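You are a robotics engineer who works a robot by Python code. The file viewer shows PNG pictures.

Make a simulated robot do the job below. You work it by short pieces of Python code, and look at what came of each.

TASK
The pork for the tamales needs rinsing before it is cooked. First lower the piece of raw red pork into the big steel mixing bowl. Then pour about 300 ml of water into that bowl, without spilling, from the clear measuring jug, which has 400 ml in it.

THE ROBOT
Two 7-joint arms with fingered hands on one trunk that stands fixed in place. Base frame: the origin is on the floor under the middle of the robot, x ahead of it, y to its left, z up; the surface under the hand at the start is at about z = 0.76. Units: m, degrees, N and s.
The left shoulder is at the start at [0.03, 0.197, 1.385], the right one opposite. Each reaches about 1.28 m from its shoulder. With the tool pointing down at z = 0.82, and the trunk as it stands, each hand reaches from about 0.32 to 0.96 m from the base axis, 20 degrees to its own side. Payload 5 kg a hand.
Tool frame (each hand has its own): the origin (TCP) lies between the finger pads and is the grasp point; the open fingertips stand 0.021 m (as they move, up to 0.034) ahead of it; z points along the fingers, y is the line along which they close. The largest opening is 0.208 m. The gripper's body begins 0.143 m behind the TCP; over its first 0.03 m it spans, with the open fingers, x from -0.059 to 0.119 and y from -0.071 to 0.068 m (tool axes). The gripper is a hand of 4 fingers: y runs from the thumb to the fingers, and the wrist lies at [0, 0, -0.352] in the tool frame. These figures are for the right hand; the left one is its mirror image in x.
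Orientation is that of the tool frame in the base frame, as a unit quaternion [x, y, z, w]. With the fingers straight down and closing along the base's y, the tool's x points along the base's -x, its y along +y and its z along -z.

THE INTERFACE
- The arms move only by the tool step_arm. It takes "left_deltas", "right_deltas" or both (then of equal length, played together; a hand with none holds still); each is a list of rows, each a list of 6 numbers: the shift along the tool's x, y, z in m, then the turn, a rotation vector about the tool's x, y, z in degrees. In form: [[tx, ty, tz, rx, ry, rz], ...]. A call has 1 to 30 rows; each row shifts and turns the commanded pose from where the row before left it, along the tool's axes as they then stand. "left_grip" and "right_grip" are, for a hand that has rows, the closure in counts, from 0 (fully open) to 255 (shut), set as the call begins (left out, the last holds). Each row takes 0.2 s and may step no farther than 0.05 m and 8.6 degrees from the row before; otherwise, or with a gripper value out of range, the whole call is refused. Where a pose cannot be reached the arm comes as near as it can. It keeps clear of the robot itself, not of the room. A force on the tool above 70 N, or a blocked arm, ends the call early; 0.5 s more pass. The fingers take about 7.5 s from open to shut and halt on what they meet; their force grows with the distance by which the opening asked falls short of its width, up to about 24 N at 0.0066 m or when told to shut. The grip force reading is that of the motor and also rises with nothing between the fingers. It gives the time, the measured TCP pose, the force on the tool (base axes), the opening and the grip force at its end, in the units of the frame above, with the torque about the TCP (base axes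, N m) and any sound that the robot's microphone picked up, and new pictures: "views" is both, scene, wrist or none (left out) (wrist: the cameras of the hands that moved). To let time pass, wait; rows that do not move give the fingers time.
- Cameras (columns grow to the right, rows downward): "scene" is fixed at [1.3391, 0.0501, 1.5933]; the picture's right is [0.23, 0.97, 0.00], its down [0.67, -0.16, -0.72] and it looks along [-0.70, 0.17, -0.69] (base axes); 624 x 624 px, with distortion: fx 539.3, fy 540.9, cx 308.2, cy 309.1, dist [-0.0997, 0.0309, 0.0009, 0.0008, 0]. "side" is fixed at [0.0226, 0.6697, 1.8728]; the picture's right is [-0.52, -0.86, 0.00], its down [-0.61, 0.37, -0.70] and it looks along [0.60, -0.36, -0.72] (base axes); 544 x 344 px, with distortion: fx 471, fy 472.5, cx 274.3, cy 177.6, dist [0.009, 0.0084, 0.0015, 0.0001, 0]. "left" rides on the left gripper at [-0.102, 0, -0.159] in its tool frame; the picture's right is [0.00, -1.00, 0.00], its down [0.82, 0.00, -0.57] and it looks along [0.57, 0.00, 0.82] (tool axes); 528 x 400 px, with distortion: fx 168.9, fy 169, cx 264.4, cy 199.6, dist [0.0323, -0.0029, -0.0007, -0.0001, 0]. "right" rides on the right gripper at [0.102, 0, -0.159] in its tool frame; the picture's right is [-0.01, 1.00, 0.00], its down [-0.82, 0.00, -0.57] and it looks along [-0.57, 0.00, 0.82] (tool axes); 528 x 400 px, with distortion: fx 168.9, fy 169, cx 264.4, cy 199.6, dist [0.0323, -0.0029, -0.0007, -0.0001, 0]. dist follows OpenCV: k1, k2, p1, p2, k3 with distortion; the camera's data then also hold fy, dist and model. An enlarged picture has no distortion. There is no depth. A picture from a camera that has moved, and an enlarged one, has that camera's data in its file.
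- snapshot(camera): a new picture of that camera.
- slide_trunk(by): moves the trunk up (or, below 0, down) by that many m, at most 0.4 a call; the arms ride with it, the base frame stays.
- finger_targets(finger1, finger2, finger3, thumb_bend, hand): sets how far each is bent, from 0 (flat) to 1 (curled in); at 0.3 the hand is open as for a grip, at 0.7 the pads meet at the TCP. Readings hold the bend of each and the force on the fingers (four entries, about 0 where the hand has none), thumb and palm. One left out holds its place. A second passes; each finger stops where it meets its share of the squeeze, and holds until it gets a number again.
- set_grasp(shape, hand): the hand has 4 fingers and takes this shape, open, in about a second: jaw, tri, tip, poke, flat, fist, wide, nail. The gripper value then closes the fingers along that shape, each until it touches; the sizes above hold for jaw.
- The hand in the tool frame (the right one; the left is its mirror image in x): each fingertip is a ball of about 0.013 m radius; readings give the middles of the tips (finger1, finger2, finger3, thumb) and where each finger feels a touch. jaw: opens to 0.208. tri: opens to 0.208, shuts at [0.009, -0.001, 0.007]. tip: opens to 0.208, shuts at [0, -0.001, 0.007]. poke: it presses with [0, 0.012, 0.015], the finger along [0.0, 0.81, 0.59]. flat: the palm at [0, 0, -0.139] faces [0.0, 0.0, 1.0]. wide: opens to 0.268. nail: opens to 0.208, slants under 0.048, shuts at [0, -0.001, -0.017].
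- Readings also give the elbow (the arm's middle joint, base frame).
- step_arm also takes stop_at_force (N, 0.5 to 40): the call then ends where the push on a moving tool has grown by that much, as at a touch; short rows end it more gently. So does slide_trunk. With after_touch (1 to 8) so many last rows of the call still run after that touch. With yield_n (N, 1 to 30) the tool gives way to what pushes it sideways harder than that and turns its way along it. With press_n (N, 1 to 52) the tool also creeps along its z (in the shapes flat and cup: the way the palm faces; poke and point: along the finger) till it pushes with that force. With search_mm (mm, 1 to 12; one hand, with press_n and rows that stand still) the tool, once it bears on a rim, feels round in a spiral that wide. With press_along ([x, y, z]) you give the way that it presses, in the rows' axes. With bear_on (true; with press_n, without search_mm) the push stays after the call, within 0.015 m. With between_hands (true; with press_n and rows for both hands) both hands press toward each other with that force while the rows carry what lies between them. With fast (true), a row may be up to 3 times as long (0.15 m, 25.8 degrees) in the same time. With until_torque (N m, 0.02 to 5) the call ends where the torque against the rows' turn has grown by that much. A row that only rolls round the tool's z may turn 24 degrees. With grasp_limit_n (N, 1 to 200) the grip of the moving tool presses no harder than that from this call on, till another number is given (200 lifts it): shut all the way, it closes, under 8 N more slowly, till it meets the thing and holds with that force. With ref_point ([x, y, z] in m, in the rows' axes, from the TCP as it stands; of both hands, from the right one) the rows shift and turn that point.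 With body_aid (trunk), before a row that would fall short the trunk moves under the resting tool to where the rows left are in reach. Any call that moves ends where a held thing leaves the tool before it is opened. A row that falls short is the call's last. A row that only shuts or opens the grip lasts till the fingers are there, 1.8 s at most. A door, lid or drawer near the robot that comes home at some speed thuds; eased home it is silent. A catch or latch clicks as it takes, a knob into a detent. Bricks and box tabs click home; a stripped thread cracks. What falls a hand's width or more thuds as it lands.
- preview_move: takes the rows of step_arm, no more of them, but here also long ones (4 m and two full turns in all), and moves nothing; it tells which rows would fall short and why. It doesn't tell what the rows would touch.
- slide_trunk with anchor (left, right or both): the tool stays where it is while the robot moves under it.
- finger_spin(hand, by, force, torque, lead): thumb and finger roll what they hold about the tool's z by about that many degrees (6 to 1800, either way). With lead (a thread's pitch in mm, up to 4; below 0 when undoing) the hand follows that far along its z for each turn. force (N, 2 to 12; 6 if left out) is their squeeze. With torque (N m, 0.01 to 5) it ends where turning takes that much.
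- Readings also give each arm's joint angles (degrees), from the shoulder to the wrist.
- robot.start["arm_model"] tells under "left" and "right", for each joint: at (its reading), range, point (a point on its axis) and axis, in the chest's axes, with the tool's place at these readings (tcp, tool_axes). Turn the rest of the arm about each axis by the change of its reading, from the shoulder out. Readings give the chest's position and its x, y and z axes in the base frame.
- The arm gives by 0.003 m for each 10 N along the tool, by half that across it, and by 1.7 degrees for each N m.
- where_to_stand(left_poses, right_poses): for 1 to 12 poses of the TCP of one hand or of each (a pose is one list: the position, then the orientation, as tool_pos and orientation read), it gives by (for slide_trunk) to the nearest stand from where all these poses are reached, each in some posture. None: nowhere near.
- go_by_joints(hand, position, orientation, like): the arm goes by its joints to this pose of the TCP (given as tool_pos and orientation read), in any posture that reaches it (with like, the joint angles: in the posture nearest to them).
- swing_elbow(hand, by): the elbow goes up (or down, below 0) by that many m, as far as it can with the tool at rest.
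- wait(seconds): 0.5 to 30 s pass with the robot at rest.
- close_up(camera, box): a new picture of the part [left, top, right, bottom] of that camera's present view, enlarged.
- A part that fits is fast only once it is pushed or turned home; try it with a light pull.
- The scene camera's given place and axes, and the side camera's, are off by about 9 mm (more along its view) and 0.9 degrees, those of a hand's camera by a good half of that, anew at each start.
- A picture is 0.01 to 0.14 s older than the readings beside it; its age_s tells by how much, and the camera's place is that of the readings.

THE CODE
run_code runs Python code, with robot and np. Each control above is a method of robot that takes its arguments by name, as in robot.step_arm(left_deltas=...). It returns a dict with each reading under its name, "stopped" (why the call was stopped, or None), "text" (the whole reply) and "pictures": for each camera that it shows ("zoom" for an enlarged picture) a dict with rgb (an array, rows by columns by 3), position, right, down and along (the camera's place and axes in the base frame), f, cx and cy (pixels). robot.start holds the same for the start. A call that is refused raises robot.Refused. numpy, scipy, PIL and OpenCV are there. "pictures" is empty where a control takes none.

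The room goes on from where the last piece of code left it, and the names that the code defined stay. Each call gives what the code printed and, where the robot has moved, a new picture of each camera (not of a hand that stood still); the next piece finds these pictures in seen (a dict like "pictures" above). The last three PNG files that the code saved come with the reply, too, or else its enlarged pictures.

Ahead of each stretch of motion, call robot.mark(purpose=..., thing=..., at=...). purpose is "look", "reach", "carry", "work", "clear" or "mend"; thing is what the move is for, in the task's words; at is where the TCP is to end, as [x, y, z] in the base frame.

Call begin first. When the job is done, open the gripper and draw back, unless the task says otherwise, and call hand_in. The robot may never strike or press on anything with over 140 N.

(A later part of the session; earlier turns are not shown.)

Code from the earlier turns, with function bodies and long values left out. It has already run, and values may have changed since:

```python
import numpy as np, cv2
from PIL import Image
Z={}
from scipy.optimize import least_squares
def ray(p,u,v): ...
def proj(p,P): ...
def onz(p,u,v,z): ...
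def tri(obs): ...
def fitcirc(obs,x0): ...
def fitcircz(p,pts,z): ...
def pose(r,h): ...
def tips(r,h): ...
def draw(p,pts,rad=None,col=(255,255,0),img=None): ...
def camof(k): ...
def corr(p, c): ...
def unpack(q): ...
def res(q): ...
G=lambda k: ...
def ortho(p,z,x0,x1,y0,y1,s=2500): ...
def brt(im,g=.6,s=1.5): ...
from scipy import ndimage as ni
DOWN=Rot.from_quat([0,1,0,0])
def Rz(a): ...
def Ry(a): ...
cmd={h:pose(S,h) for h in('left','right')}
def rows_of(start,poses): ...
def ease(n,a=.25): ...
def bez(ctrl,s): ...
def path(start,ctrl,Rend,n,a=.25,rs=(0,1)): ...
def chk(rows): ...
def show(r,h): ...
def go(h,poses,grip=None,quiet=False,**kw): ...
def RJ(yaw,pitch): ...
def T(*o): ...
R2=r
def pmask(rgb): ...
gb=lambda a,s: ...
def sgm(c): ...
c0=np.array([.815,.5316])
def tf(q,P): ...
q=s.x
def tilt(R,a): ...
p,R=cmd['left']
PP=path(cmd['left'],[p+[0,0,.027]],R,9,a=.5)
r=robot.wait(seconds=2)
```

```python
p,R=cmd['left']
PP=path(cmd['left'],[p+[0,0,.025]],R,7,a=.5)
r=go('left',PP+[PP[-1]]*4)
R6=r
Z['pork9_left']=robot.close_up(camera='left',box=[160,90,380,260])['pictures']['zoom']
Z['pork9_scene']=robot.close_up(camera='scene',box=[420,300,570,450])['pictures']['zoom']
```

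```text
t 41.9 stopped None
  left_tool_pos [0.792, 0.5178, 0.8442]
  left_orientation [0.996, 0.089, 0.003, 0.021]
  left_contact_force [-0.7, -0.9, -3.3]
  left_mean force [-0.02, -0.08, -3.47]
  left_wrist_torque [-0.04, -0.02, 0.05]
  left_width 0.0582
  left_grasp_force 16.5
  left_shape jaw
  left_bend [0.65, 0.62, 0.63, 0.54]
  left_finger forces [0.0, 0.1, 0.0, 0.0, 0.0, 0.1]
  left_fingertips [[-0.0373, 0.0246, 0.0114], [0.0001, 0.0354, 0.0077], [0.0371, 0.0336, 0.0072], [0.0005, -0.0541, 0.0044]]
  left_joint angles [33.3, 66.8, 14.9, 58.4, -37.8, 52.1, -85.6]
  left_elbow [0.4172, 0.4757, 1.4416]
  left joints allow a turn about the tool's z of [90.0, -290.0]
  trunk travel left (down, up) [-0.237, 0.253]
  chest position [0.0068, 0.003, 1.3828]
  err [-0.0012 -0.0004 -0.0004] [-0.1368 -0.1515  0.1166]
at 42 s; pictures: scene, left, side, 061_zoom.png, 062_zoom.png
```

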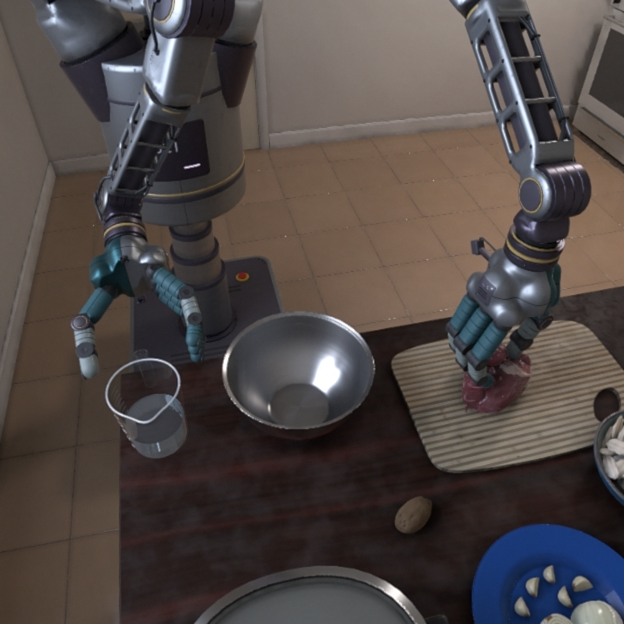

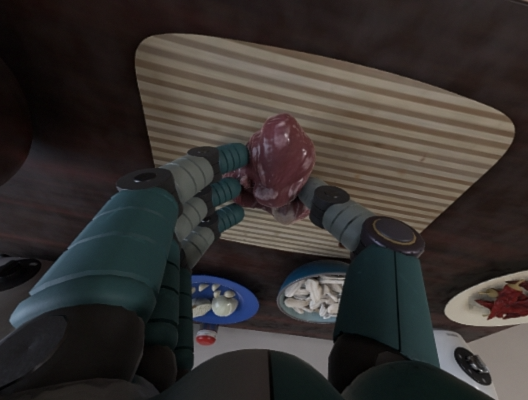

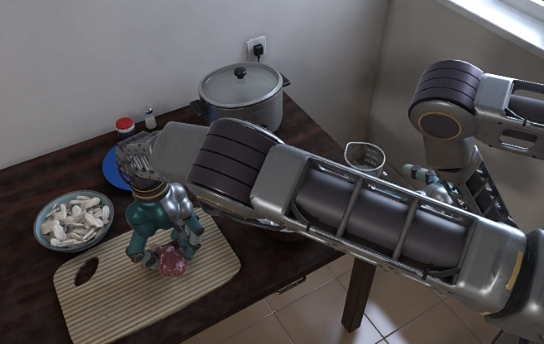

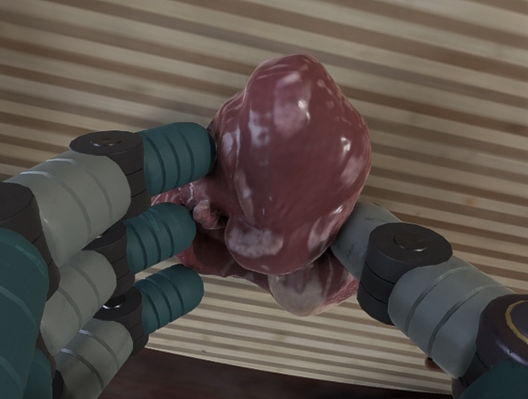

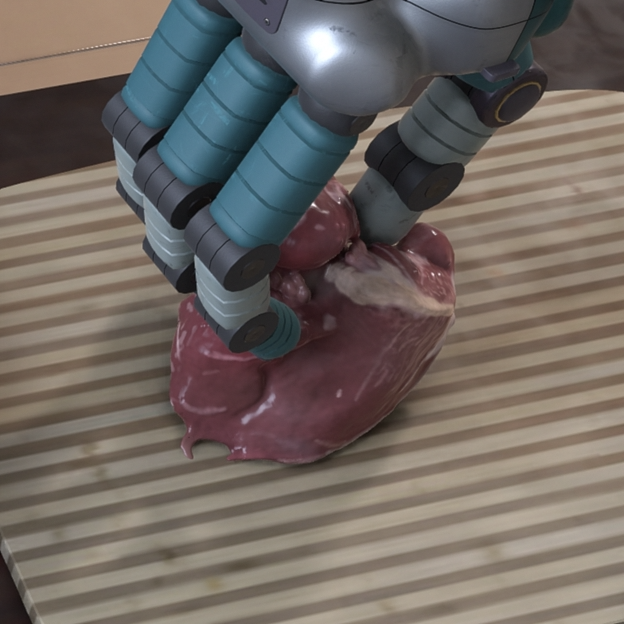

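```python
Z['pork9_side']=robot.close_up(camera='side',box=[120,228,215,290])['pictures']['zoom']
Z['pork10_left']=robot.close_up(camera='left',box=[190,105,350,235])['pictures']['zoom']
Image.fromarray(brt(Z['pork9_side']['rgb'],.7,2)).save('a.png')
Image.fromarray(brt(Z['pork10_left']['rgb'],.7,2)).save('b.png')
Image.fromarray(brt(Z['pork6_left']['rgb'],.7,2)).save('c.png')
print(tips(R6,'left'))
```

```text
[[0.7598 0.4865 0.8338]
 [0.7984 0.4827 0.838 ]
 [0.8345 0.491  0.8385]
 [0.783  0.5709 0.8375]]
at 42 s; pictures: a.png, b.png, c.png
```

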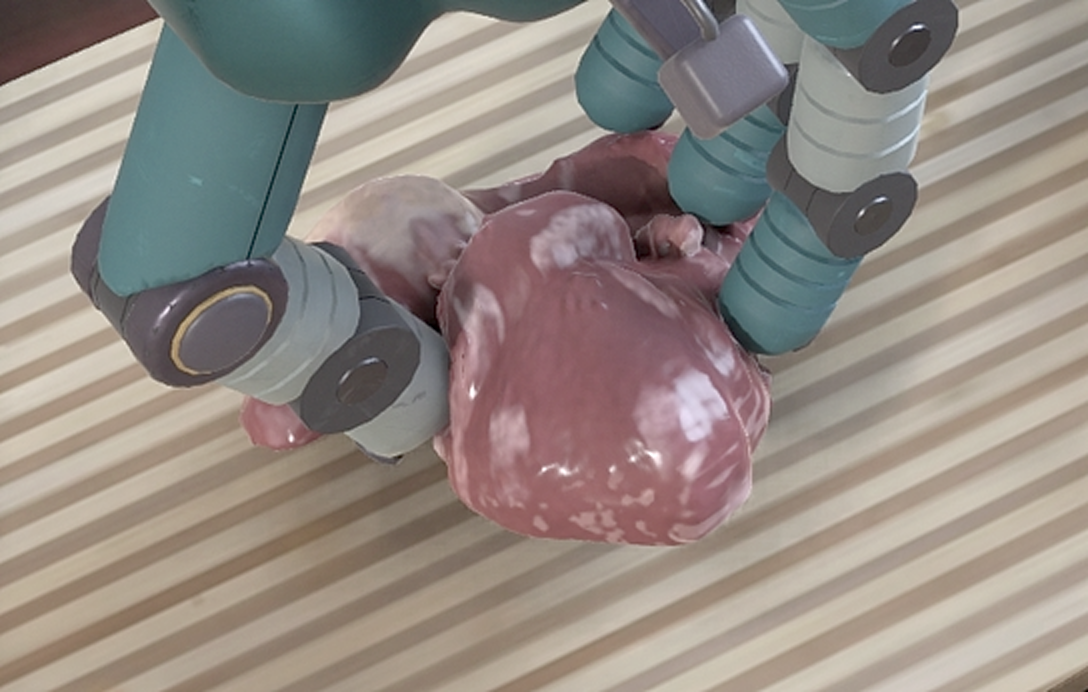

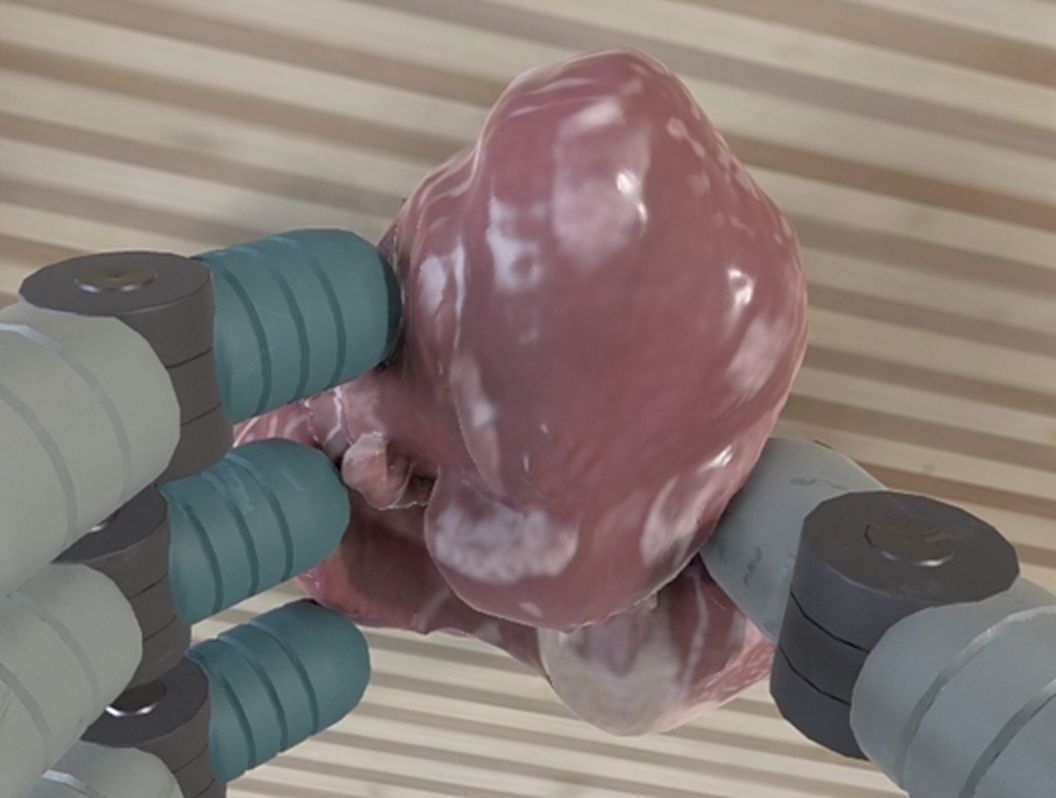

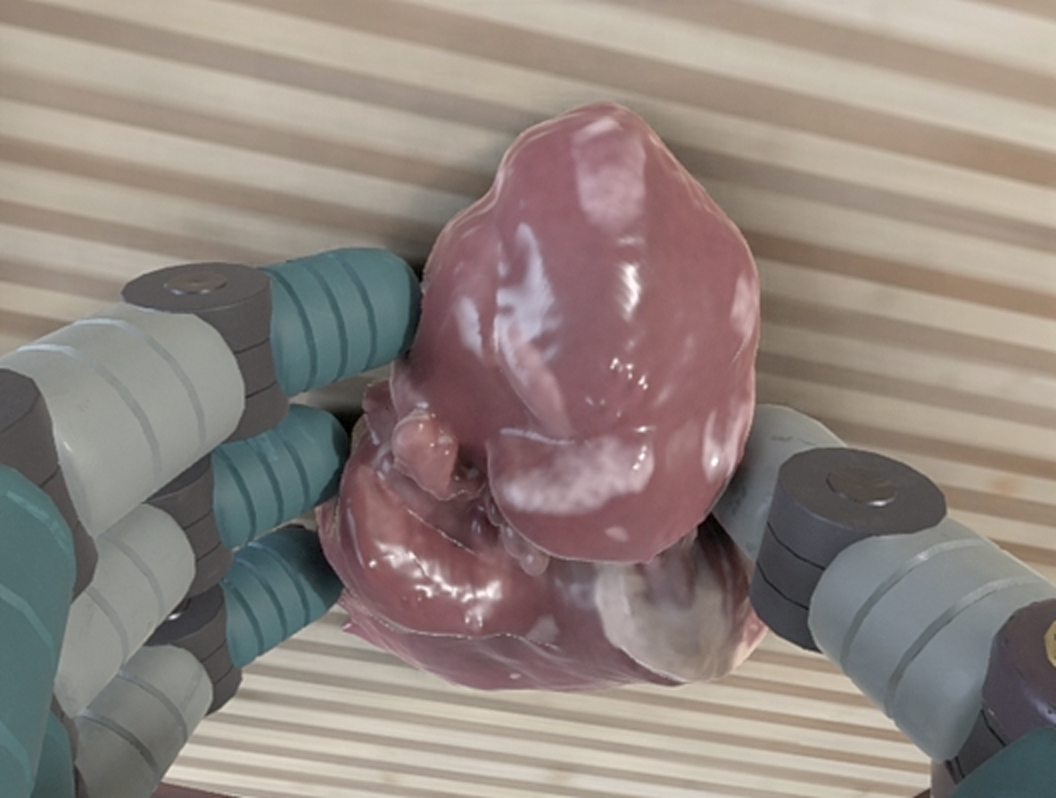

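```python
def gap(r): 
    t=np.array(r['left_fingertips']);return t[0,1]-t[3,1]
g0=gap(R6)
p,R=cmd['left']
PP=path(cmd['left'],[p+[0.008,0,.027]],R,7,a=.4)
r=go('left',PP+[PP[-1]]*2,quiet=True);print(r['stopped'],r['left_tool_pos'],r.get('left_mean force'),r['left_fingertips'],g0,gap(r))
if not r['stopped'] and gap(r)>g0-.005:
    p,R=cmd['left']
    PP=path(cmd['left'],[p+[0.005,0,.023]],R,7,a=.4)
    r=go('left',PP+[PP[-1]]*5,quiet=True);print(r['stopped'],r['left_tool_pos'],r.get('left_mean force'),r['left_fingertips'],gap(r))
R7=r
Z['pork11_side']=robot.close_up(camera='side',box=[115,215,225,290])['pictures']['zoom']
Z['pork11_left']=robot.close_up(camera='left',box=[190,105,350,235])['pictures']['zoom']
Z['pork11_scene']=robot.close_up(camera='scene',box=[420,285,570,435])['pictures']['zoom']
```

```text
stopped in row 9 (left hand): the held thing left the tool; the commanded pose is now the measured one [0.8009, 0.5157, 0.8692] [-0.04, 0.24, -1.64] [[-0.0371, 0.0032, 0.0074], [0.0004, 0.0216, 0.0069], [0.0381, 0.0248, 0.0077], [-0.0002, -0.0358, 0.0038]] 0.0787 0.039
at 45 s; pictures: scene, left, side, 067_zoom.png, 068_zoom.png, 069_zoom.png
```

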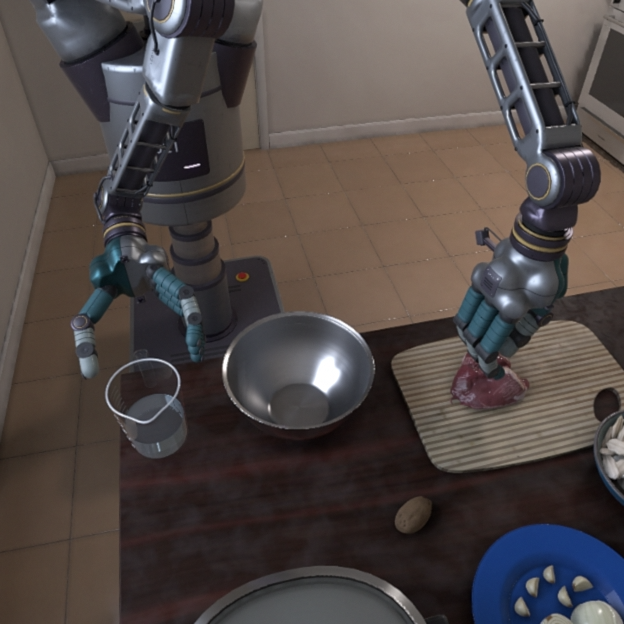

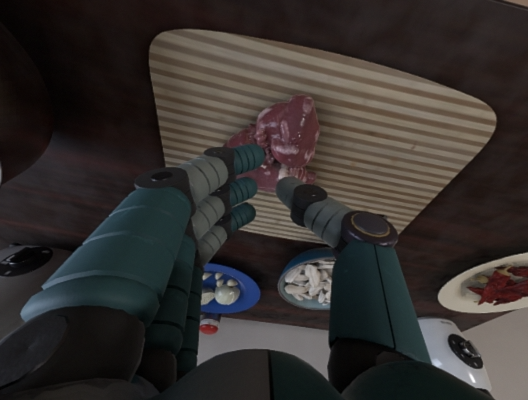

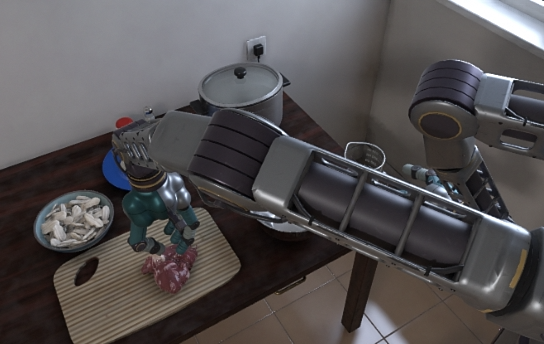

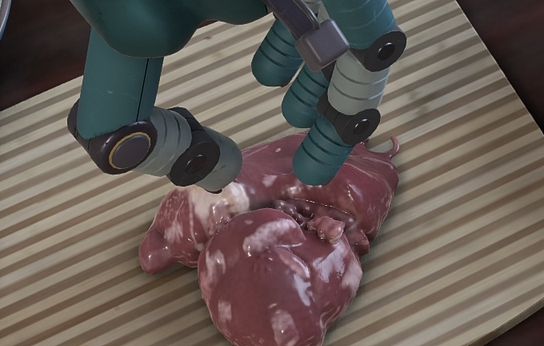

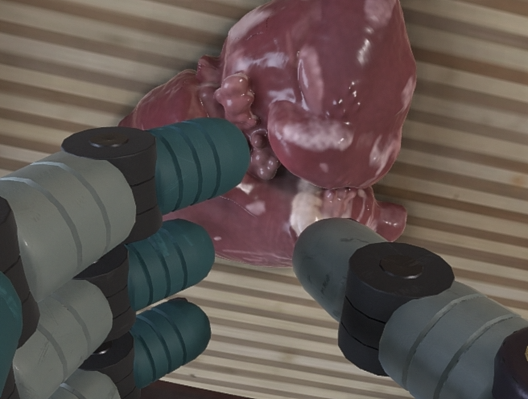

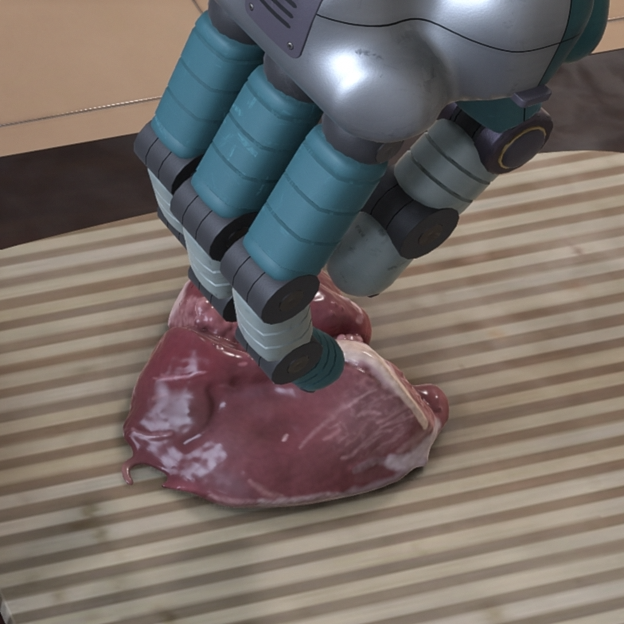

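```python
import time
print('pink streak outer',T(('pork2_left',795/2,343/2),('pork_right',340/2,540/2),('pork_left',366,178)))
print('pink streak inner',T(('pork2_left',720/2,355/2),('pork_right',435/2,575/2),('pork_left',334,165)))
print('lump',T(('pork2_left',735/2,545/2),('pork_right',535/2,410/2),('pork_left',316,253),('pork_side',358,152),('pork_scene',187,225)))
print('oval',T(('pork2_left',650/2,647/2),('pork_right',712/2,355/2),('pork_left',273,285),('pork_scene',238,164)))
print('tipA white',T(('pork2_left',643/2,738/2),('pork_right',797/2,200/2),('pork_left',257,338),('pork_side',336,252)))
print('f1 joint a1',T(('pork3_left',42,147),('pork3_scene',466,394)),tips(R2,'left'))
print('th joint a1',T(('pork3_left',419,257),('pork3_scene',139,279)))
p,R=pose(R2,'left')
for o in [(('pork3_left',42,147),('pork3_scene',466,394)),(('pork3_left',419,257),('pork3_scene',139,279))]:
    print(R.inv().apply(T(*o)[0]-p))
def onplane(g,u,v,p0,n):
    o,d=ray(g,u,v);return o+d*((p0-o)@n)/(d@n)
ex=R.apply([1,0,0])
print('f1 mid joint',R.inv().apply(onplane(G('pork3_scene'),546,327,p+R.apply([-.053,0,0]),ex)-p))
print('th mid joint',R.inv().apply(onplane(G('pork3_scene'),113,204,p+R.apply([-.018,0,0]),ex)-p))
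Z['pork12_side']=robot.close_up(camera='side',box=[120,232,220,300])['pictures']['zoom']
Z['pork12_left']=robot.close_up(camera='left',box=[195,85,345,205])['pictures']['zoom']
Z['pork12_scene']=robot.close_up(camera='scene',box=[438,325,542,429])['pictures']['zoom']
Image.fromarray(brt(Z['pork12_side']['rgb'],.8,2)).save('a.png')
Image.fromarray(brt(Z['pork12_left']['rgb'],.8,2)).save('b.png')
Image.fromarray(brt(Z['pork12_scene']['rgb'],.8,1.5)).save('c.png')
```

```text
pink streak outer (array([0.8287, 0.4678, 0.7985]), np.float64(0.0003))
pink streak inner (array([0.8351, 0.4863, 0.8111]), np.float64(0.0018))
lump (array([0.7905, 0.4944, 0.8041]), np.float64(0.0022))
oval (array([0.7739, 0.5205, 0.8122]), np.float64(0.0015))
tipA white (array([0.7405, 0.5309, 0.7992]), np.float64(0.0023))
f1 joint a1 (array([0.8902, 0.5753, 0.8263]), np.float64(0.0017)) [[0.8642 0.5641 0.7898]
 [0.8365 0.5918 0.7892]
 [0.7887 0.5741 0.7885]
 [0.792  0.4863 0.7927]]
th joint a1 (array([0.8055, 0.4719, 0.8281]), np.float64(0.0008))
[-0.0567  0.059  -0.0288]
[-0.0177 -0.069  -0.0305]
f1 mid joint [-0.053   0.079  -0.0729]
th mid joint [-0.018  -0.089  -0.0771]
at 46 s; pictures: a.png, b.png, c.png
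```

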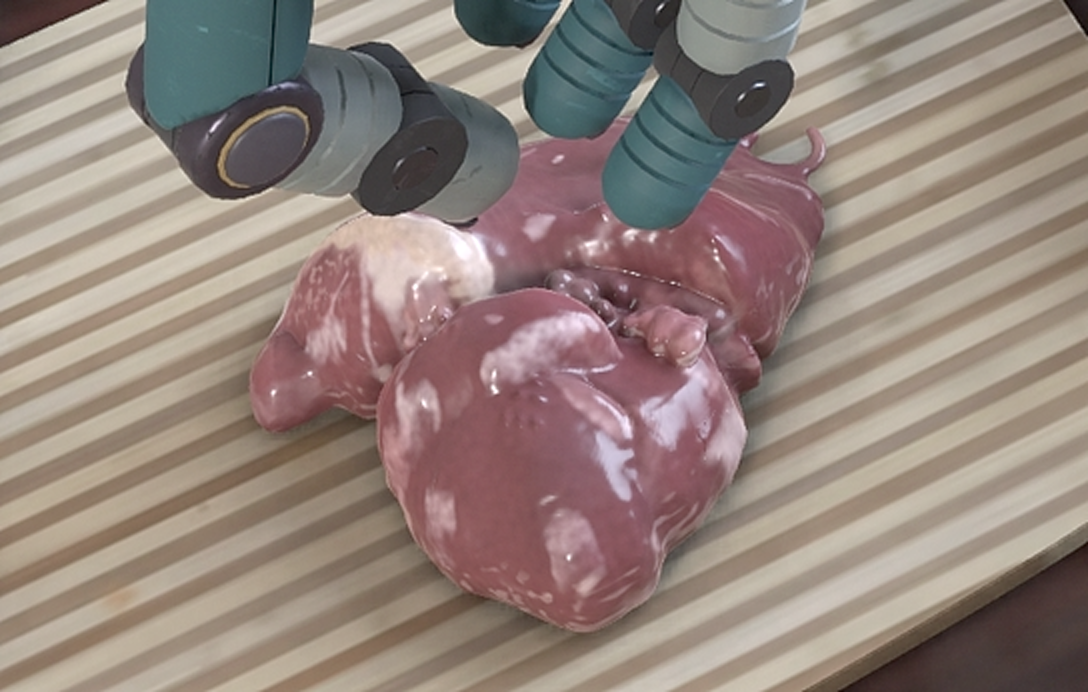

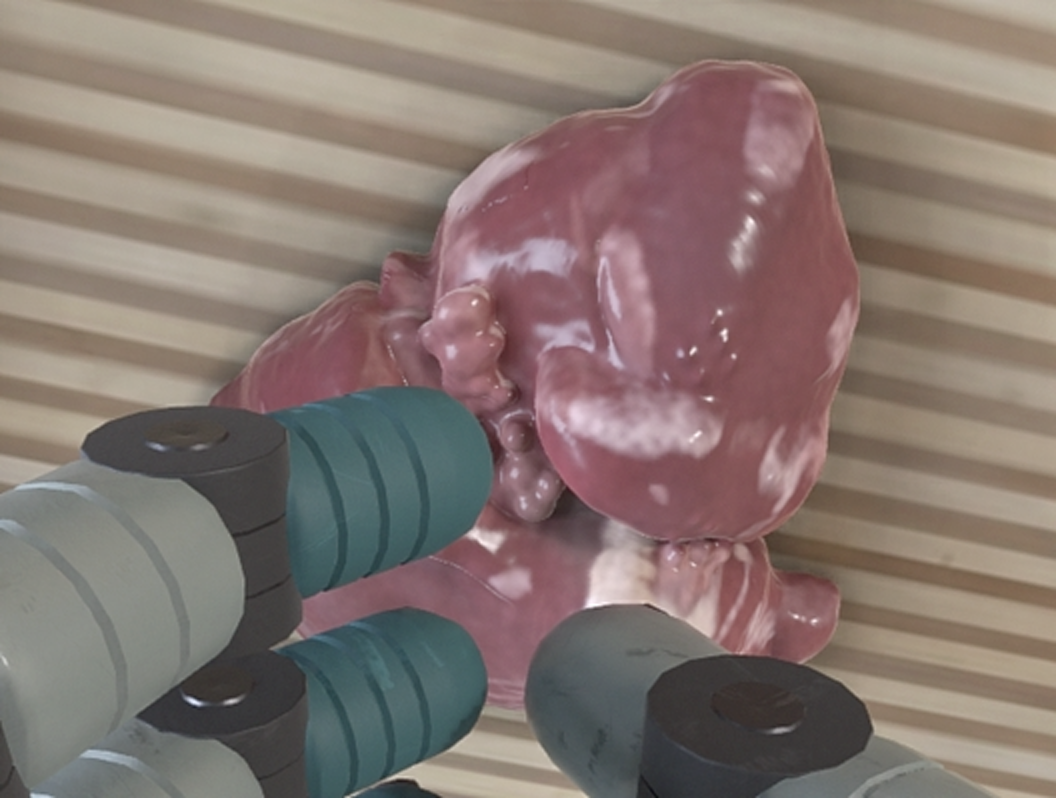

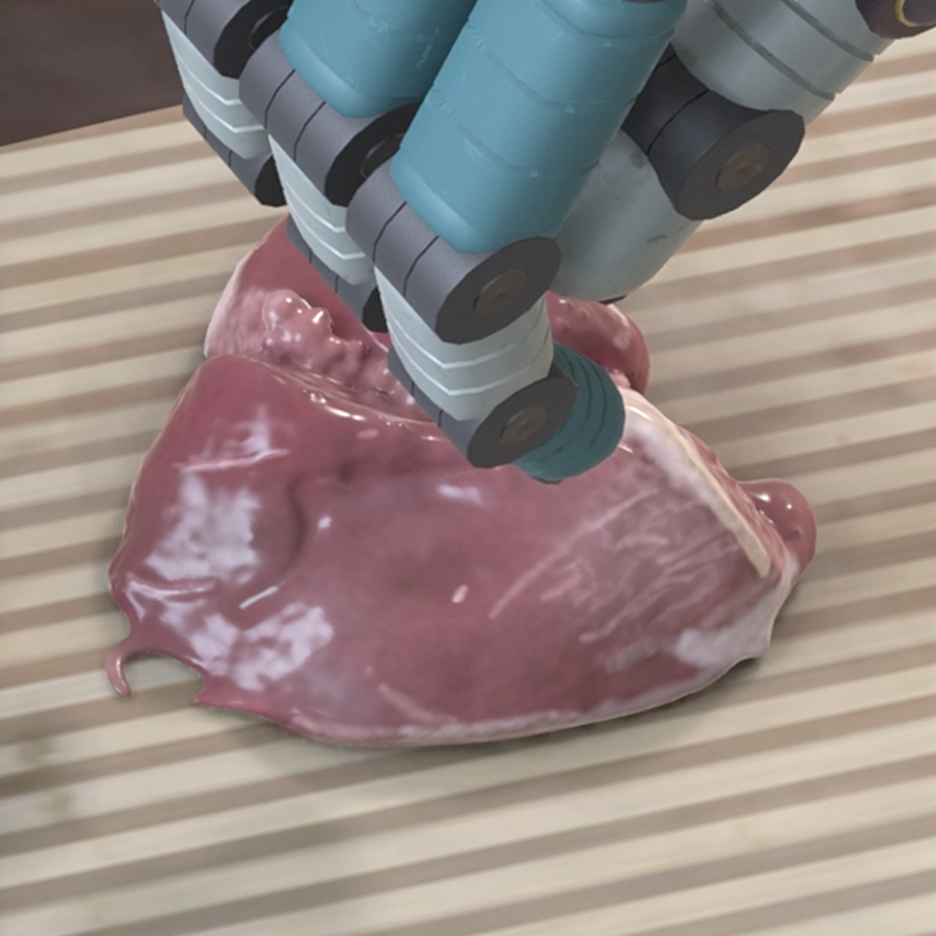

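```python
src=r'''
import numpy as np
from scipy.spatial import Delaunay
from scipy.interpolate import RBFInterpolator
import scipy.sparse as sp, cv2
OUT=np.array([(.734,.531),(.741,.548),(.756,.564),(.772,.573),(.789,.580),(.805,.578),(.814,.590),(.819,.606),(.833,.604),(.848,.596),(.861,.587),(.870,.570),(.877,.552),(.882,.533),(.884,.514),(.882,.496),(.874,.479),(.862,.465),(.848,.457),(.831,.461),(.815,.467),(.800,.475),(.786,.484),(.771,.488),(.757,.500),(.744,.514)])
EH=np.array([26,26,26,28,30,28,22,14,17,24,22,22,22,22,20,16,13,13,15,24,25,23,26,25,24,25])*1e-3
IN=np.array([7,7,6,6,5,5,5,4,6,8,10,11,12,13,13,12,10,9,7,7,7,8,8,7,7,7])*1e-3
TOP=np.array([(.83,.555,49),(.83,.575,39),(.83,.53,40),(.83,.495,40),(.85,.555,40),(.85,.52,31),(.85,.49,24),(.81,.55,38),(.81,.51,32),(.79,.54,49),(.79,.505,32),(.77,.53,41),(.755,.53,34),(.785,.56,38)])
def mesh(sl=1.):
    n=len(OUT);t=np.roll(OUT,-1,0)-np.roll(OUT,1,0);t/=np.linalg.norm(t,axis=1)[:,None];ni=np.stack([t[:,1],-t[:,0]],1)
    if ((OUT.mean(0)-OUT)*ni).sum()<0: ni=-ni
    poly=(OUT*1000).astype(np.float32);g=[]
    for i,x in enumerate(np.arange(.74,.89,.0155)):
        for y in np.arange(.45+(i%2)*.009,.61,.018):
            if cv2.pointPolygonTest(poly,(x*1000,y*1000),True)>11: g.append((x,y))
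    P=np.vstack([OUT,g]);T=Delaunay(P).simplices
    def ok(q):
        c=P[q].mean(0);a,b=P[q[1]]-P[q[0]],P[q[2]]-P[q[0]]
        return cv2.pointPolygonTest(poly,(c[0]*1000,c[1]*1000),True)>1.5 and abs(a[0]*b[1]-a[1]*b[0])>8e-5
    T=np.sort(np.array([q for q in T if ok(q)]),1);m=len(P)
    A=np.zeros((m,m))
    for a,b,c in T:
        for i,j in((a,b),(b,c),(a,c)):A[i,j]=A[j,i]=1/np.linalg.norm(P[i]-P[j])
    L=np.diag(A.sum(1))-A;D=np.zeros((m,2));D[:n]=ni*IN[:,None]*sl
    D[6:9]=np.array([[.001,-.004],[.001,-.007],[-.002,-.007]])*sl
    D[n:]=np.linalg.solve(L[n:,n:],-L[n:,:n]@D[:n])
    Hh=RBFInterpolator(np.vstack([OUT+D[:n],TOP[:,:2]]),np.r_[EH,TOP[:,2]*1e-3],kernel='linear')(P+D)
    X=np.vstack([np.c_[P+D*w,Hh*h] for w,h in((0,0),(.35,.5),(1,1))]);tet=[]
    for k in range(2):
        for a,b,c in T+k*m: tet+=[(a,b,c,c+m),(a,b,b+m,c+m),(a,a+m,b+m,c+m)]
    tet=np.array(tet);from collections import Counter
    cnt=Counter(tuple(sorted(q[list(f)])) for q in tet for f in((0,1,2),(0,1,3),(0,2,3),(1,2,3)))
    F=np.array([f for f,c in cnt.items() if c==1]);S={};N=4
    for f in F:
        for i in range(N+1):
            for j in range(N+1-i):
                S[tuple((int(v),w) for v,w in zip(f,(i,j,N-i-j)) if w)]=1
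    W=sp.lil_matrix((len(S),len(X)))
    for r,k in enumerate(S):
        for v,w in k: W[r,v]=w/N
    return X,tet,W.tocsr()
def cr(a,b): return np.stack([a[1]*b[2]-a[2]*b[1],a[2]*b[0]-a[0]*b[2],a[0]*b[1]-a[1]*b[0]])
def sim(ctr,yaw,hf,ht,Fg,mu,E=40e3,sl=1.,use=(1,1,1),lift=.11,verbose=False):
    X,tet,W=mesh(sl);a=np.radians(yaw);ey=np.array([-np.sin(a),np.cos(a),0]);ex=-np.array([np.cos(a),np.sin(a),0])
    X=X-np.r_[ctr,0];X=np.c_[-X@ex,X@ey,X[:,2]];X0=X.copy();n=len(X);nt=len(tet)
    Dm=(X[tet[:,1:]]-X[tet[:,:1]]).transpose(0,2,1);V=np.abs(np.linalg.det(Dm))/6;B=np.linalg.inv(Dm)
    Bf=np.concatenate([-B.sum(1,keepdims=True),B],1)
    Gm=sp.csr_matrix((Bf.transpose(2,0,1).ravel(),(np.repeat(np.arange(3*nt),4),np.tile(tet.ravel(),3))),shape=(3*nt,n));GT=(Gm.T@sp.diags(np.tile(V,3))).tocsr()
    wgt=np.bincount(tet.ravel(),np.repeat(V/4,4),n);wgt*=4.5/wgt.sum()
    nu=.38;m_=E/2/(1+nu);la=E*nu/(1+nu)/(1-2*nu)+m_;dt=1e-3;kc=500.;kb=1500.
    kd=np.bincount(tet.ravel(),((Bf**2).sum(2)*V[:,None]).ravel(),n)*(la+m_)
    M=(kd*1.6+6000)*dt*dt;v=np.zeros_like(X)
    sg=np.array([1,1,1,-1.]);xo=np.array([.037,0,-.037,0]);h0=np.array([hf,hf,hf,ht]);us=np.r_[use,1].astype(float)
    Pn=W@X;y=np.full(4,.12)
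    for i in range(4):
        d2=.0135**2-(Pn[:,0]-xo[i])**2-(Pn[:,2]-h0[i])**2
        if us[i]: y[i]=(sg[i]*Pn[d2>0,1]+np.sqrt(d2[d2>0])).max() if (d2>0).any() else .013
    y=np.maximum(y,.013);tg=y.copy();share=np.r_[us[:3]/us[:3].sum(),1]*Fg;kf=1400.;ub=np.zeros((n,2));U=np.zeros((4,W.shape[0],3));z=0;vy=np.zeros(4)
    T1=1.6;T2=T1+lift/.05;log=[]
    for s in range(int((T2+.5)/dt)):
        t=s*dt;vz=.05 if T1<t<T2 else 0;z+=vz*dt
        Fm=(Gm@X).reshape(3,nt,3).transpose(0,2,1);C=np.stack([cr(Fm[1],Fm[2]),cr(Fm[2],Fm[0]),cr(Fm[0],Fm[1])]);J=(Fm[0]*C[0]).sum(0)
        f=-(GT@(m_*Fm+(la*(J-1)-m_)*C).transpose(0,2,1).reshape(-1,3));f[:,2]-=wgt
        fn=kb*np.maximum(-X[:,2],0);ub+=v[:,:2]*dt;ub*=np.minimum(1,.5*fn/(kb*np.linalg.norm(ub,axis=1)+1e-12))[:,None];f[:,2]+=fn;f[:,:2]-=kb*ub
        c=np.c_[xo,sg*y,h0+z];an=np.radians(np.where(sg>0,29-(y-.039)*600,13-(y-.061)*600));ax=np.c_[np.zeros(4),sg*np.sin(an),np.cos(an)]
        if s%20==0:
            Pn=W@X;d=Pn[None]-c[:,None];d-=np.clip((d*ax[:,None]).sum(2),0,.04)[...,None]*ax[:,None];near=(d*d).sum(2)<.018**2
            fi,pi=np.nonzero(near);U[~near]=0;Wa=W[pi].toarray()
        fy=np.zeros(4);fz=np.zeros(4)
        if len(pi):
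            d=Wa@X-c[fi];d-=np.clip((d*ax[fi]).sum(1),0,.04)[:,None]*ax[fi];r=np.linalg.norm(d,axis=1);nn=d/r[:,None];N=kc*np.maximum(.014-r,0)
            u=U[fi,pi]+(Wa@v-np.c_[np.zeros(4),sg*vy,np.full(4,vz)][fi])*dt;u-=nn*(u*nn).sum(1)[:,None];u*=np.minimum(1,mu*N/(kc*np.linalg.norm(u,axis=1)+1e-12))[:,None];U[fi,pi]=u
            fc=N[:,None]*nn-kc*u;f+=Wa.T@fc;fy=-sg*np.bincount(fi,fc[:,1],4);fz=np.bincount(fi,fc[:,2],4)
        fs=kf*(y-tg);vy=(fy-fs)/40.;y=y+vy*dt
        if t<T1: tg-=us*np.clip((share*min(1,.1+t/1.2)-fs)*.02,-.03,.05)*dt
        else: tg-=us*np.clip((Fg-fs.sum()/2)*.01,0,.014)*dt
        tg=np.maximum(tg,0)
        v+=f/M[:,None]*dt;v*=1-dt*8;X=X+v*dt
        if s==int(T1/dt): y1=y.copy()
        if verbose and s%300==0 and t>1.4: print('%.1f z%.3f'%(t,z),y.round(4),fy.round(1),fz.round(1),'board %.1f'%fn.sum(),'low %.3f'%X[:,2].min())
        if t>T1 and fy[3]<.5: return dict(ok=False,z=round(z,3),y1=y1.round(4))
    return dict(ok=True,sag=round(z-X[:,2].min(),4),y1=y1.round(4),dy=(y-y1).round(4),fy=fy.round(1))
'''
open('softsim.py','w').write(src)
ns={};exec(src,ns)
import os;print(os.cpu_count())
t0=time.time()
print(ns['sim']([.8155,.5423],-22.3,.020,.023,24,.5,verbose=True),time.time()-t0)
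```

```text
2
1.5 z0.000 [0.0482 0.0612 0.0296 0.0532] [ 8.  8.  8. 24.] [-2.3 -2.  -1.4 -7. ] board 17.2 low -0.001
1.8 z0.010 [0.0432 0.0578 0.0277 0.0486] [ 3.2  5.5  8.3 19.4] [-1.1 -1.6  2.3 -1.8] board 6.8 low -0.001
2.1 z0.025 [0.0363 0.0497 0.0186 0.0313] [-0.   0.2  0.5  0.9] [ 0.  -0.1 -0.4 -0.8] board 5.4 low -0.000
{'ok': False, 'z': 0.026, 'y1': array([0.0481, 0.0612, 0.0296, 0.0532])} 0.6917142868041992
at 46 s; pictures: none, as the robot has not moved
```

```python
sim=ns['sim']
c2=tf([0,0,-q[2]],np.array([.7937,.5189])-q[:2]);print(c2)
t0=time.time()
for sl in(.5,1,1.5):
    for mu in(.3,.4,.5,.6,.8,1.0):
        a=sim([.8155,.5423],-22.3,.020,.023,24,mu,sl=sl);b=sim(c2,-177.7,.016,.0165,16,mu,sl=sl);c=sim([.8155,.5423],-22.3,.015,.0165,24,mu,sl=sl)
        f=lambda a:('OK sag %.3f'%a['sag']) if a['ok'] else 'fail %.3f  '%a['z']
        print(sl,mu,'|',f(a),'|',f(b),b['y1'],'| low a1:',f(c))
print(time.time()-t0)
```

```text
[0.8046 0.525 ]
0.5 0.3 | fail 0.025   | fail 0.027   [0.0413 0.0603 0.0725 0.0527] | low a1: fail 0.032  
0.5 0.4 | fail 0.025   | fail 0.030   [0.0414 0.0606 0.0725 0.053 ] | low a1: fail 0.033  
0.5 0.5 | fail 0.025   | fail 0.031   [0.0415 0.0608 0.0725 0.0533] | low a1: fail 0.059  
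0.5 0.6 | fail 0.027   | fail 0.085   [0.0416 0.0609 0.0725 0.0535] | low a1: OK sag 0.015
0.5 0.8 | fail 0.030   | OK sag 0.021 [0.0417 0.061  0.0725 0.054 ] | low a1: OK sag 0.011
0.5 1.0 | fail 0.050   | OK sag 0.019 [0.0417 0.061  0.0725 0.0543] | low a1: OK sag 0.009
1 0.3 | fail 0.026   | fail 0.029   [0.0398 0.0588 0.0709 0.0514] | low a1: fail 0.032  
1 0.4 | fail 0.026   | fail 0.027   [0.0399 0.059  0.0708 0.0517] | low a1: fail 0.032  
1 0.5 | fail 0.026   | fail 0.030   [0.04   0.0592 0.0707 0.052 ] | low a1: fail 0.038  
1 0.6 | fail 0.026   | fail 0.032   [0.04   0.0592 0.0707 0.0522] | low a1: fail 0.072  
1 0.8 | fail 0.033   | OK sag 0.096 [0.0401 0.0593 0.0707 0.0526] | low a1: OK sag 0.012
1 1.0 | fail 0.056   | OK sag 0.017 [0.0401 0.0594 0.0707 0.0529] | low a1: OK sag 0.006
1.5 0.3 | fail 0.027   | fail 0.030   [0.0386 0.0574 0.0695 0.0502] | low a1: fail 0.032  
1.5 0.4 | fail 0.026   | fail 0.028   [0.0386 0.0576 0.0693 0.0505] | low a1: fail 0.032  
1.5 0.5 | fail 0.026   | fail 0.027   [0.0387 0.0577 0.0693 0.0508] | low a1: fail 0.032  
1.5 0.6 | fail 0.026   | fail 0.029   [0.0387 0.0578 0.0692 0.051 ] | low a1: fail 0.045  
1.5 0.8 | fail 0.032   | fail 0.035   [0.0388 0.058  0.0692 0.0514] | low a1: fail 0.110  
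1.5 1.0 | fail 0.077   | OK sag 0.092 [0.0388 0.058  0.0692 0.0516] | low a1: OK sag 0.039
46.02545881271362
at 46 s; pictures: none, as the robot has not moved
```

```python
OUT=ns['OUT']
def centre(yaw,o):
    a=np.radians(yaw);ey=np.array([-np.sin(a),np.cos(a)]);et=np.array([np.cos(a),np.sin(a)])
    c=c0+et*o;poly=(OUT*1000).astype(np.float32)
    ss=[s for s in np.arange(-.1,.1,.001) if cv2.pointPolygonTest(poly,tuple((c+ey*s)*1000),False)>0]
    return c+ey*(min(ss)+max(ss))/2
f=lambda a:('OK sag %.3f'%a['sag']) if a['ok'] else 'fail %.3f  '%a['z']
t0=time.time()
for yaw in range(-180,180,15):
    print(yaw,[f(sim(centre(yaw,o),yaw,.015,.0165,24,.6)) for o in(-.012,0,.012)])
print(time.time()-t0)
```

```text
-180 ['fail 0.033  ', 'fail 0.053  ', 'fail 0.076  ']
-165 ['fail 0.034  ', 'fail 0.038  ', 'fail 0.036  ']
-150 ['fail 0.034  ', 'fail 0.036  ', 'fail 0.033  ']
-135 ['fail 0.029  ', 'fail 0.033  ', 'fail 0.034  ']
-120 ['fail 0.026  ', 'fail 0.033  ', 'fail 0.032  ']
-105 ['fail 0.027  ', 'fail 0.032  ', 'fail 0.032  ']
-90 ['fail 0.028  ', 'fail 0.036  ', 'fail 0.026  ']
-75 ['fail 0.035  ', 'fail 0.036  ', 'fail 0.027  ']
-60 ['fail 0.032  ', 'fail 0.032  ', 'fail 0.028  ']
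-45 ['fail 0.034  ', 'fail 0.026  ', 'fail 0.028  ']
-30 ['fail 0.042  ', 'fail 0.030  ', 'fail 0.028  ']
-15 ['fail 0.041  ', 'fail 0.044  ', 'fail 0.031  ']
0 ['fail 0.044  ', 'fail 0.029  ', 'fail 0.031  ']
15 ['fail 0.029  ', 'fail 0.030  ', 'fail 0.030  ']
30 ['fail 0.029  ', 'fail 0.034  ', 'fail 0.031  ']
45 ['fail 0.034  ', 'fail 0.033  ', 'fail 0.031  ']
60 ['fail 0.034  ', 'fail 0.033  ', 'fail 0.033  ']
75 ['fail 0.034  ', 'fail 0.035  ', 'fail 0.035  ']
90 ['fail 0.034  ', 'fail 0.035  ', 'fail 0.039  ']
105 ['fail 0.031  ', 'fail 0.037  ', 'fail 0.041  ']
120 ['fail 0.029  ', 'OK sag 0.006', 'fail 0.039  ']
135 ['fail 0.031  ', 'OK sag 0.007', 'fail 0.035  ']
150 ['fail 0.030  ', 'fail 0.039  ', 'fail 0.026  ']
165 ['fail 0.035  ', 'fail 0.029  ', 'fail 0.074  ']
53.800297498703
at 46 s; pictures: none, as the robot has not moved
```

```python
EH0,IN0=ns['EH'].copy(),ns['IN'].copy()
def geom(seed):
    g=np.random.default_rng(seed);sm=lambda:ni.gaussian_filter1d(g.normal(size=26),1.2,mode='wrap')*1.8
    ns['EH']=EH0*(1+.08*sm()*(seed>0));ns['IN']=IN0*np.clip(1+.25*sm()*(seed>0),.4,1.6)
def mumin(*a,**k):
    lo,hi=.2,1.16
    for _ in range(5):
        m=(lo+hi)/2
        if sim(*a,m,**k)['ok']:hi=m
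        else: lo=m
    return round(hi,2)
cands={'a2':(c2,-177.7,.016,.0165,16),'a1low':([.8155,.5423],-22.3,.015,.0165,24)}
for yaw,o in((-180,.012),(-20,-.006),(112,0),(120,0),(128,0),(128,.005),(128,-.005),(136,0),(145,0),(165,.012)): cands['%d/%g'%(yaw,o)]=(centre(yaw,o),yaw,.015,.0165,24)
cands['128 F14']=(centre(128,0),128,.015,.0165,14)
RES={k:[] for k in cands}
t0=time.time()
for seed in (0,1):
    geom(seed)
    for k,a in cands.items(): RES[k].append(mumin(*a))
print(time.time()-t0)
for k in RES: print(k,RES[k])
```

```text
145.75260543823242
a2 [0.74, 0.8]
a1low [0.71, 0.62]
-180/0.012 [0.77, 0.77]
-20/-0.006 [0.71, 0.62]
112/0 [0.71, 0.77]
120/0 [0.56, 0.62]
128/0 [0.59, 0.62]
128/0.005 [0.59, 0.65]
128/-0.005 [0.56, 0.62]
136/0 [0.59, 0.62]
145/0 [0.74, 0.68]
165/0.012 [0.74, 0.77]
128 F14 [0.89, 0.83]
at 46 s; pictures: none, as the robot has not moved
```

```python
O={'tail':[.8728,.4554,.7754],'corner':[.8746,.4705,.7761],'spot':[.8619,.5221,.8004],'A':[.7405,.5309,.7992],'lump':[.7905,.4944,.8041],'dot':[.8319,.529,.8135],'oval':[.7739,.5205,.8122],'knob':[.8228,.6056,.7828]}
ob=[('tail','pork12_scene',123/1.5,691/1.5),('corner','pork12_scene',194/1.5,702/1.5),('spot','pork12_scene',459/1.5,595/1.5),('tail','pork12_side',406,65.5),('knob','pork12_side',137.5,197.5),('A','pork12_side',286,276.5),('lump','pork12_side',337.5,167.5),('dot','pork12_side',269.5,113),
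('A','pork12_left',389,65),('lump','pork12_left',232.5,162.5),('dot','pork12_left',255,291),('oval','pork12_left',314,145),('knob','pork12_left',405,308)]
old=np.array([O[n][:2] for n,*_ in ob]);new=np.array([onz(G(k),u,v,O[n][2])[:2] for n,k,u,v in ob])
s=least_squares(lambda q:(tf(q,old)-new).ravel(),[0,0,0]);q3=s.x;print(q3[:2],np.degrees(q3[2]),s.fun.reshape(-1,2).T.round(4))
geom(0);print(sim(centre(128,-.001),128,.015,.0165,24,.7))
ctr=tf(q3,centre(128,-.001));yaw3=128+np.degrees(q3[2]);print(ctr,yaw3)
RL3=Rz(yaw3)*DOWN
p0=cmd['left'][0]
PL=path(cmd['left'],[np.r_[ctr,.865],np.r_[ctr,.848]],RL3,16,a=.3)
print(chk(rows_of(cmd['left'],PL)))
print(robot.preview_move(left_deltas=rows_of(cmd['left'],PL+[(np.array(p),RL3) for p in(np.r_[ctr,.79],[.79,.45,.95],[.76,.17,.95],[.76,.17,.82])]))['text'])
```

```text
[-0.0251  0.0016] -15.439743282095177 [[-0.0011 -0.0019 -0.0031 -0.001   0.0007 -0.0029 -0.0079 -0.0024  0.0038  0.0006  0.0037  0.0052  0.0061]
 [ 0.0018  0.0026  0.0016  0.0014  0.0008 -0.0024 -0.003   0.0009 -0.0029 -0.0034  0.0009 -0.0014  0.0031]]
{'ok': True, 'sag': np.float64(0.0049), 'y1': array([0.0701, 0.0666, 0.0495, 0.049 ]), 'dy': array([-0.002 , -0.0021, -0.002 , -0.002 ]), 'fy': array([ 8.1,  7.9,  8.1, 24.1])}
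[0.7926 0.5332] 112.56025671790482
(16, np.float64(0.0025153379134159447), np.float64(6.176256342580918))
every row is in reach
left fingertips at the last pose, as now bent (base frame): [[0.739, 0.201, 0.811], [0.753, 0.167, 0.811], [0.766, 0.133, 0.811], [0.783, 0.18, 0.814]]
at 46 s; pictures: scene, left, side
```

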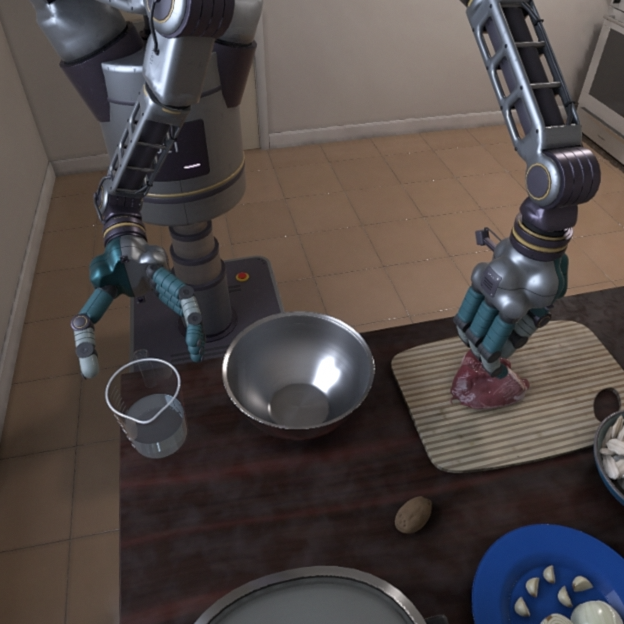

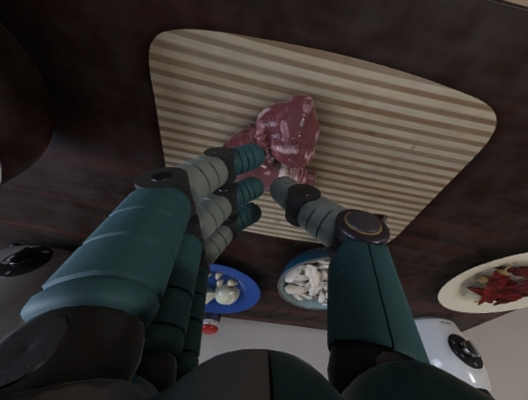

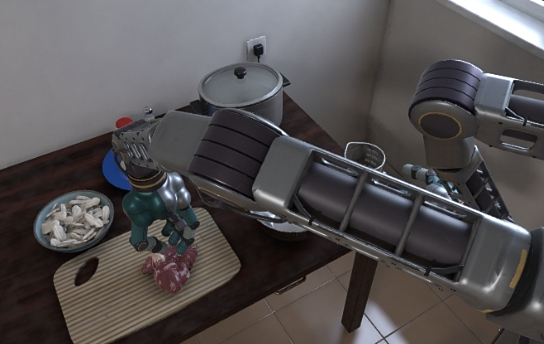

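```python
robot.mark(purpose='mend',thing='raw red pork',at=[float(ctr[0]),float(ctr[1]),.792])
r=go('left',PL,grip=42,grasp_limit_n=200)
R8=r
Z['pork13_left']=robot.close_up(camera='left',box=[150,75,380,250])['pictures']['zoom']
Z['pork13_scene']=robot.close_up(camera='scene',box=[420,300,570,450])['pictures']['zoom']
Z['pork13_side']=robot.close_up(camera='side',box=[105,215,235,305])['pictures']['zoom']
for k,nm in(('pork13_left','a'),('pork13_scene','b'),('pork13_side','c')):
    im=None
    for w in(.1,.075):
        im=draw(G(k),np.r_[ctr,.793]+RL3.apply([[-.037,w,.008],[0,w,.008],[.037,w,.008],[0,-w-.002,.006]]),.013,img=im)
    im=draw(G(k),np.c_[tf(q3,OUT),np.full(26,.778)],col=(0,255,0),img=im)
    im=draw(G(k),np.array([np.r_[tf(q3,v[:2]),v[2]] for v in O.values()]),col=(0,255,255),img=im)
    im=draw(G(k),tips(r,'left'),.013,col=(255,128,0),img=im)
    Image.fromarray(cv2.resize(im,None,fx=2 if nm!='b' else 1.5,fy=2 if nm!='b' else 1.5,interpolation=cv2.INTER_CUBIC)).save(nm+'.png')
```

```text
t 49.3 stopped None
  left_tool_pos [0.7941, 0.5334, 0.8486]
  left_orientation [0.832, -0.555, -0.001, -0.001]
  left_contact_force [-0.3, 0.0, -0.3]
  left_wrist_torque [0.02, 0.07, 0.02]
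  left_width 0.1724
  left_grasp_force 0.1
  left_shape jaw
  left_bend [0.37, 0.37, 0.37, 0.37]
  left_finger forces [0.1, 0.1, 0.1, 0.0, 0.1, 0.0]
  left_fingertips [[-0.0372, 0.0998, 0.0089], [-0.0001, 0.0986, 0.0089], [0.0369, 0.0993, 0.0092], [0.0001, -0.1017, 0.0066]]
  left_joint angles [37.3, 68.1, 24.3, 57.8, -50.5, 56.3, -157.7]
  left_elbow [0.4067, 0.4925, 1.427]
  left joints allow a turn about the tool's z of [20.0, -360.0]
  trunk travel left (down, up) [-0.237, 0.253]
  chest position [0.0066, 0.0029, 1.3829]
  err [0.0015 0.0002 0.0006] [0.1589 0.0317 0.0278]
at 49 s; pictures: scene, left, side, a.png, b.png, c.png
```

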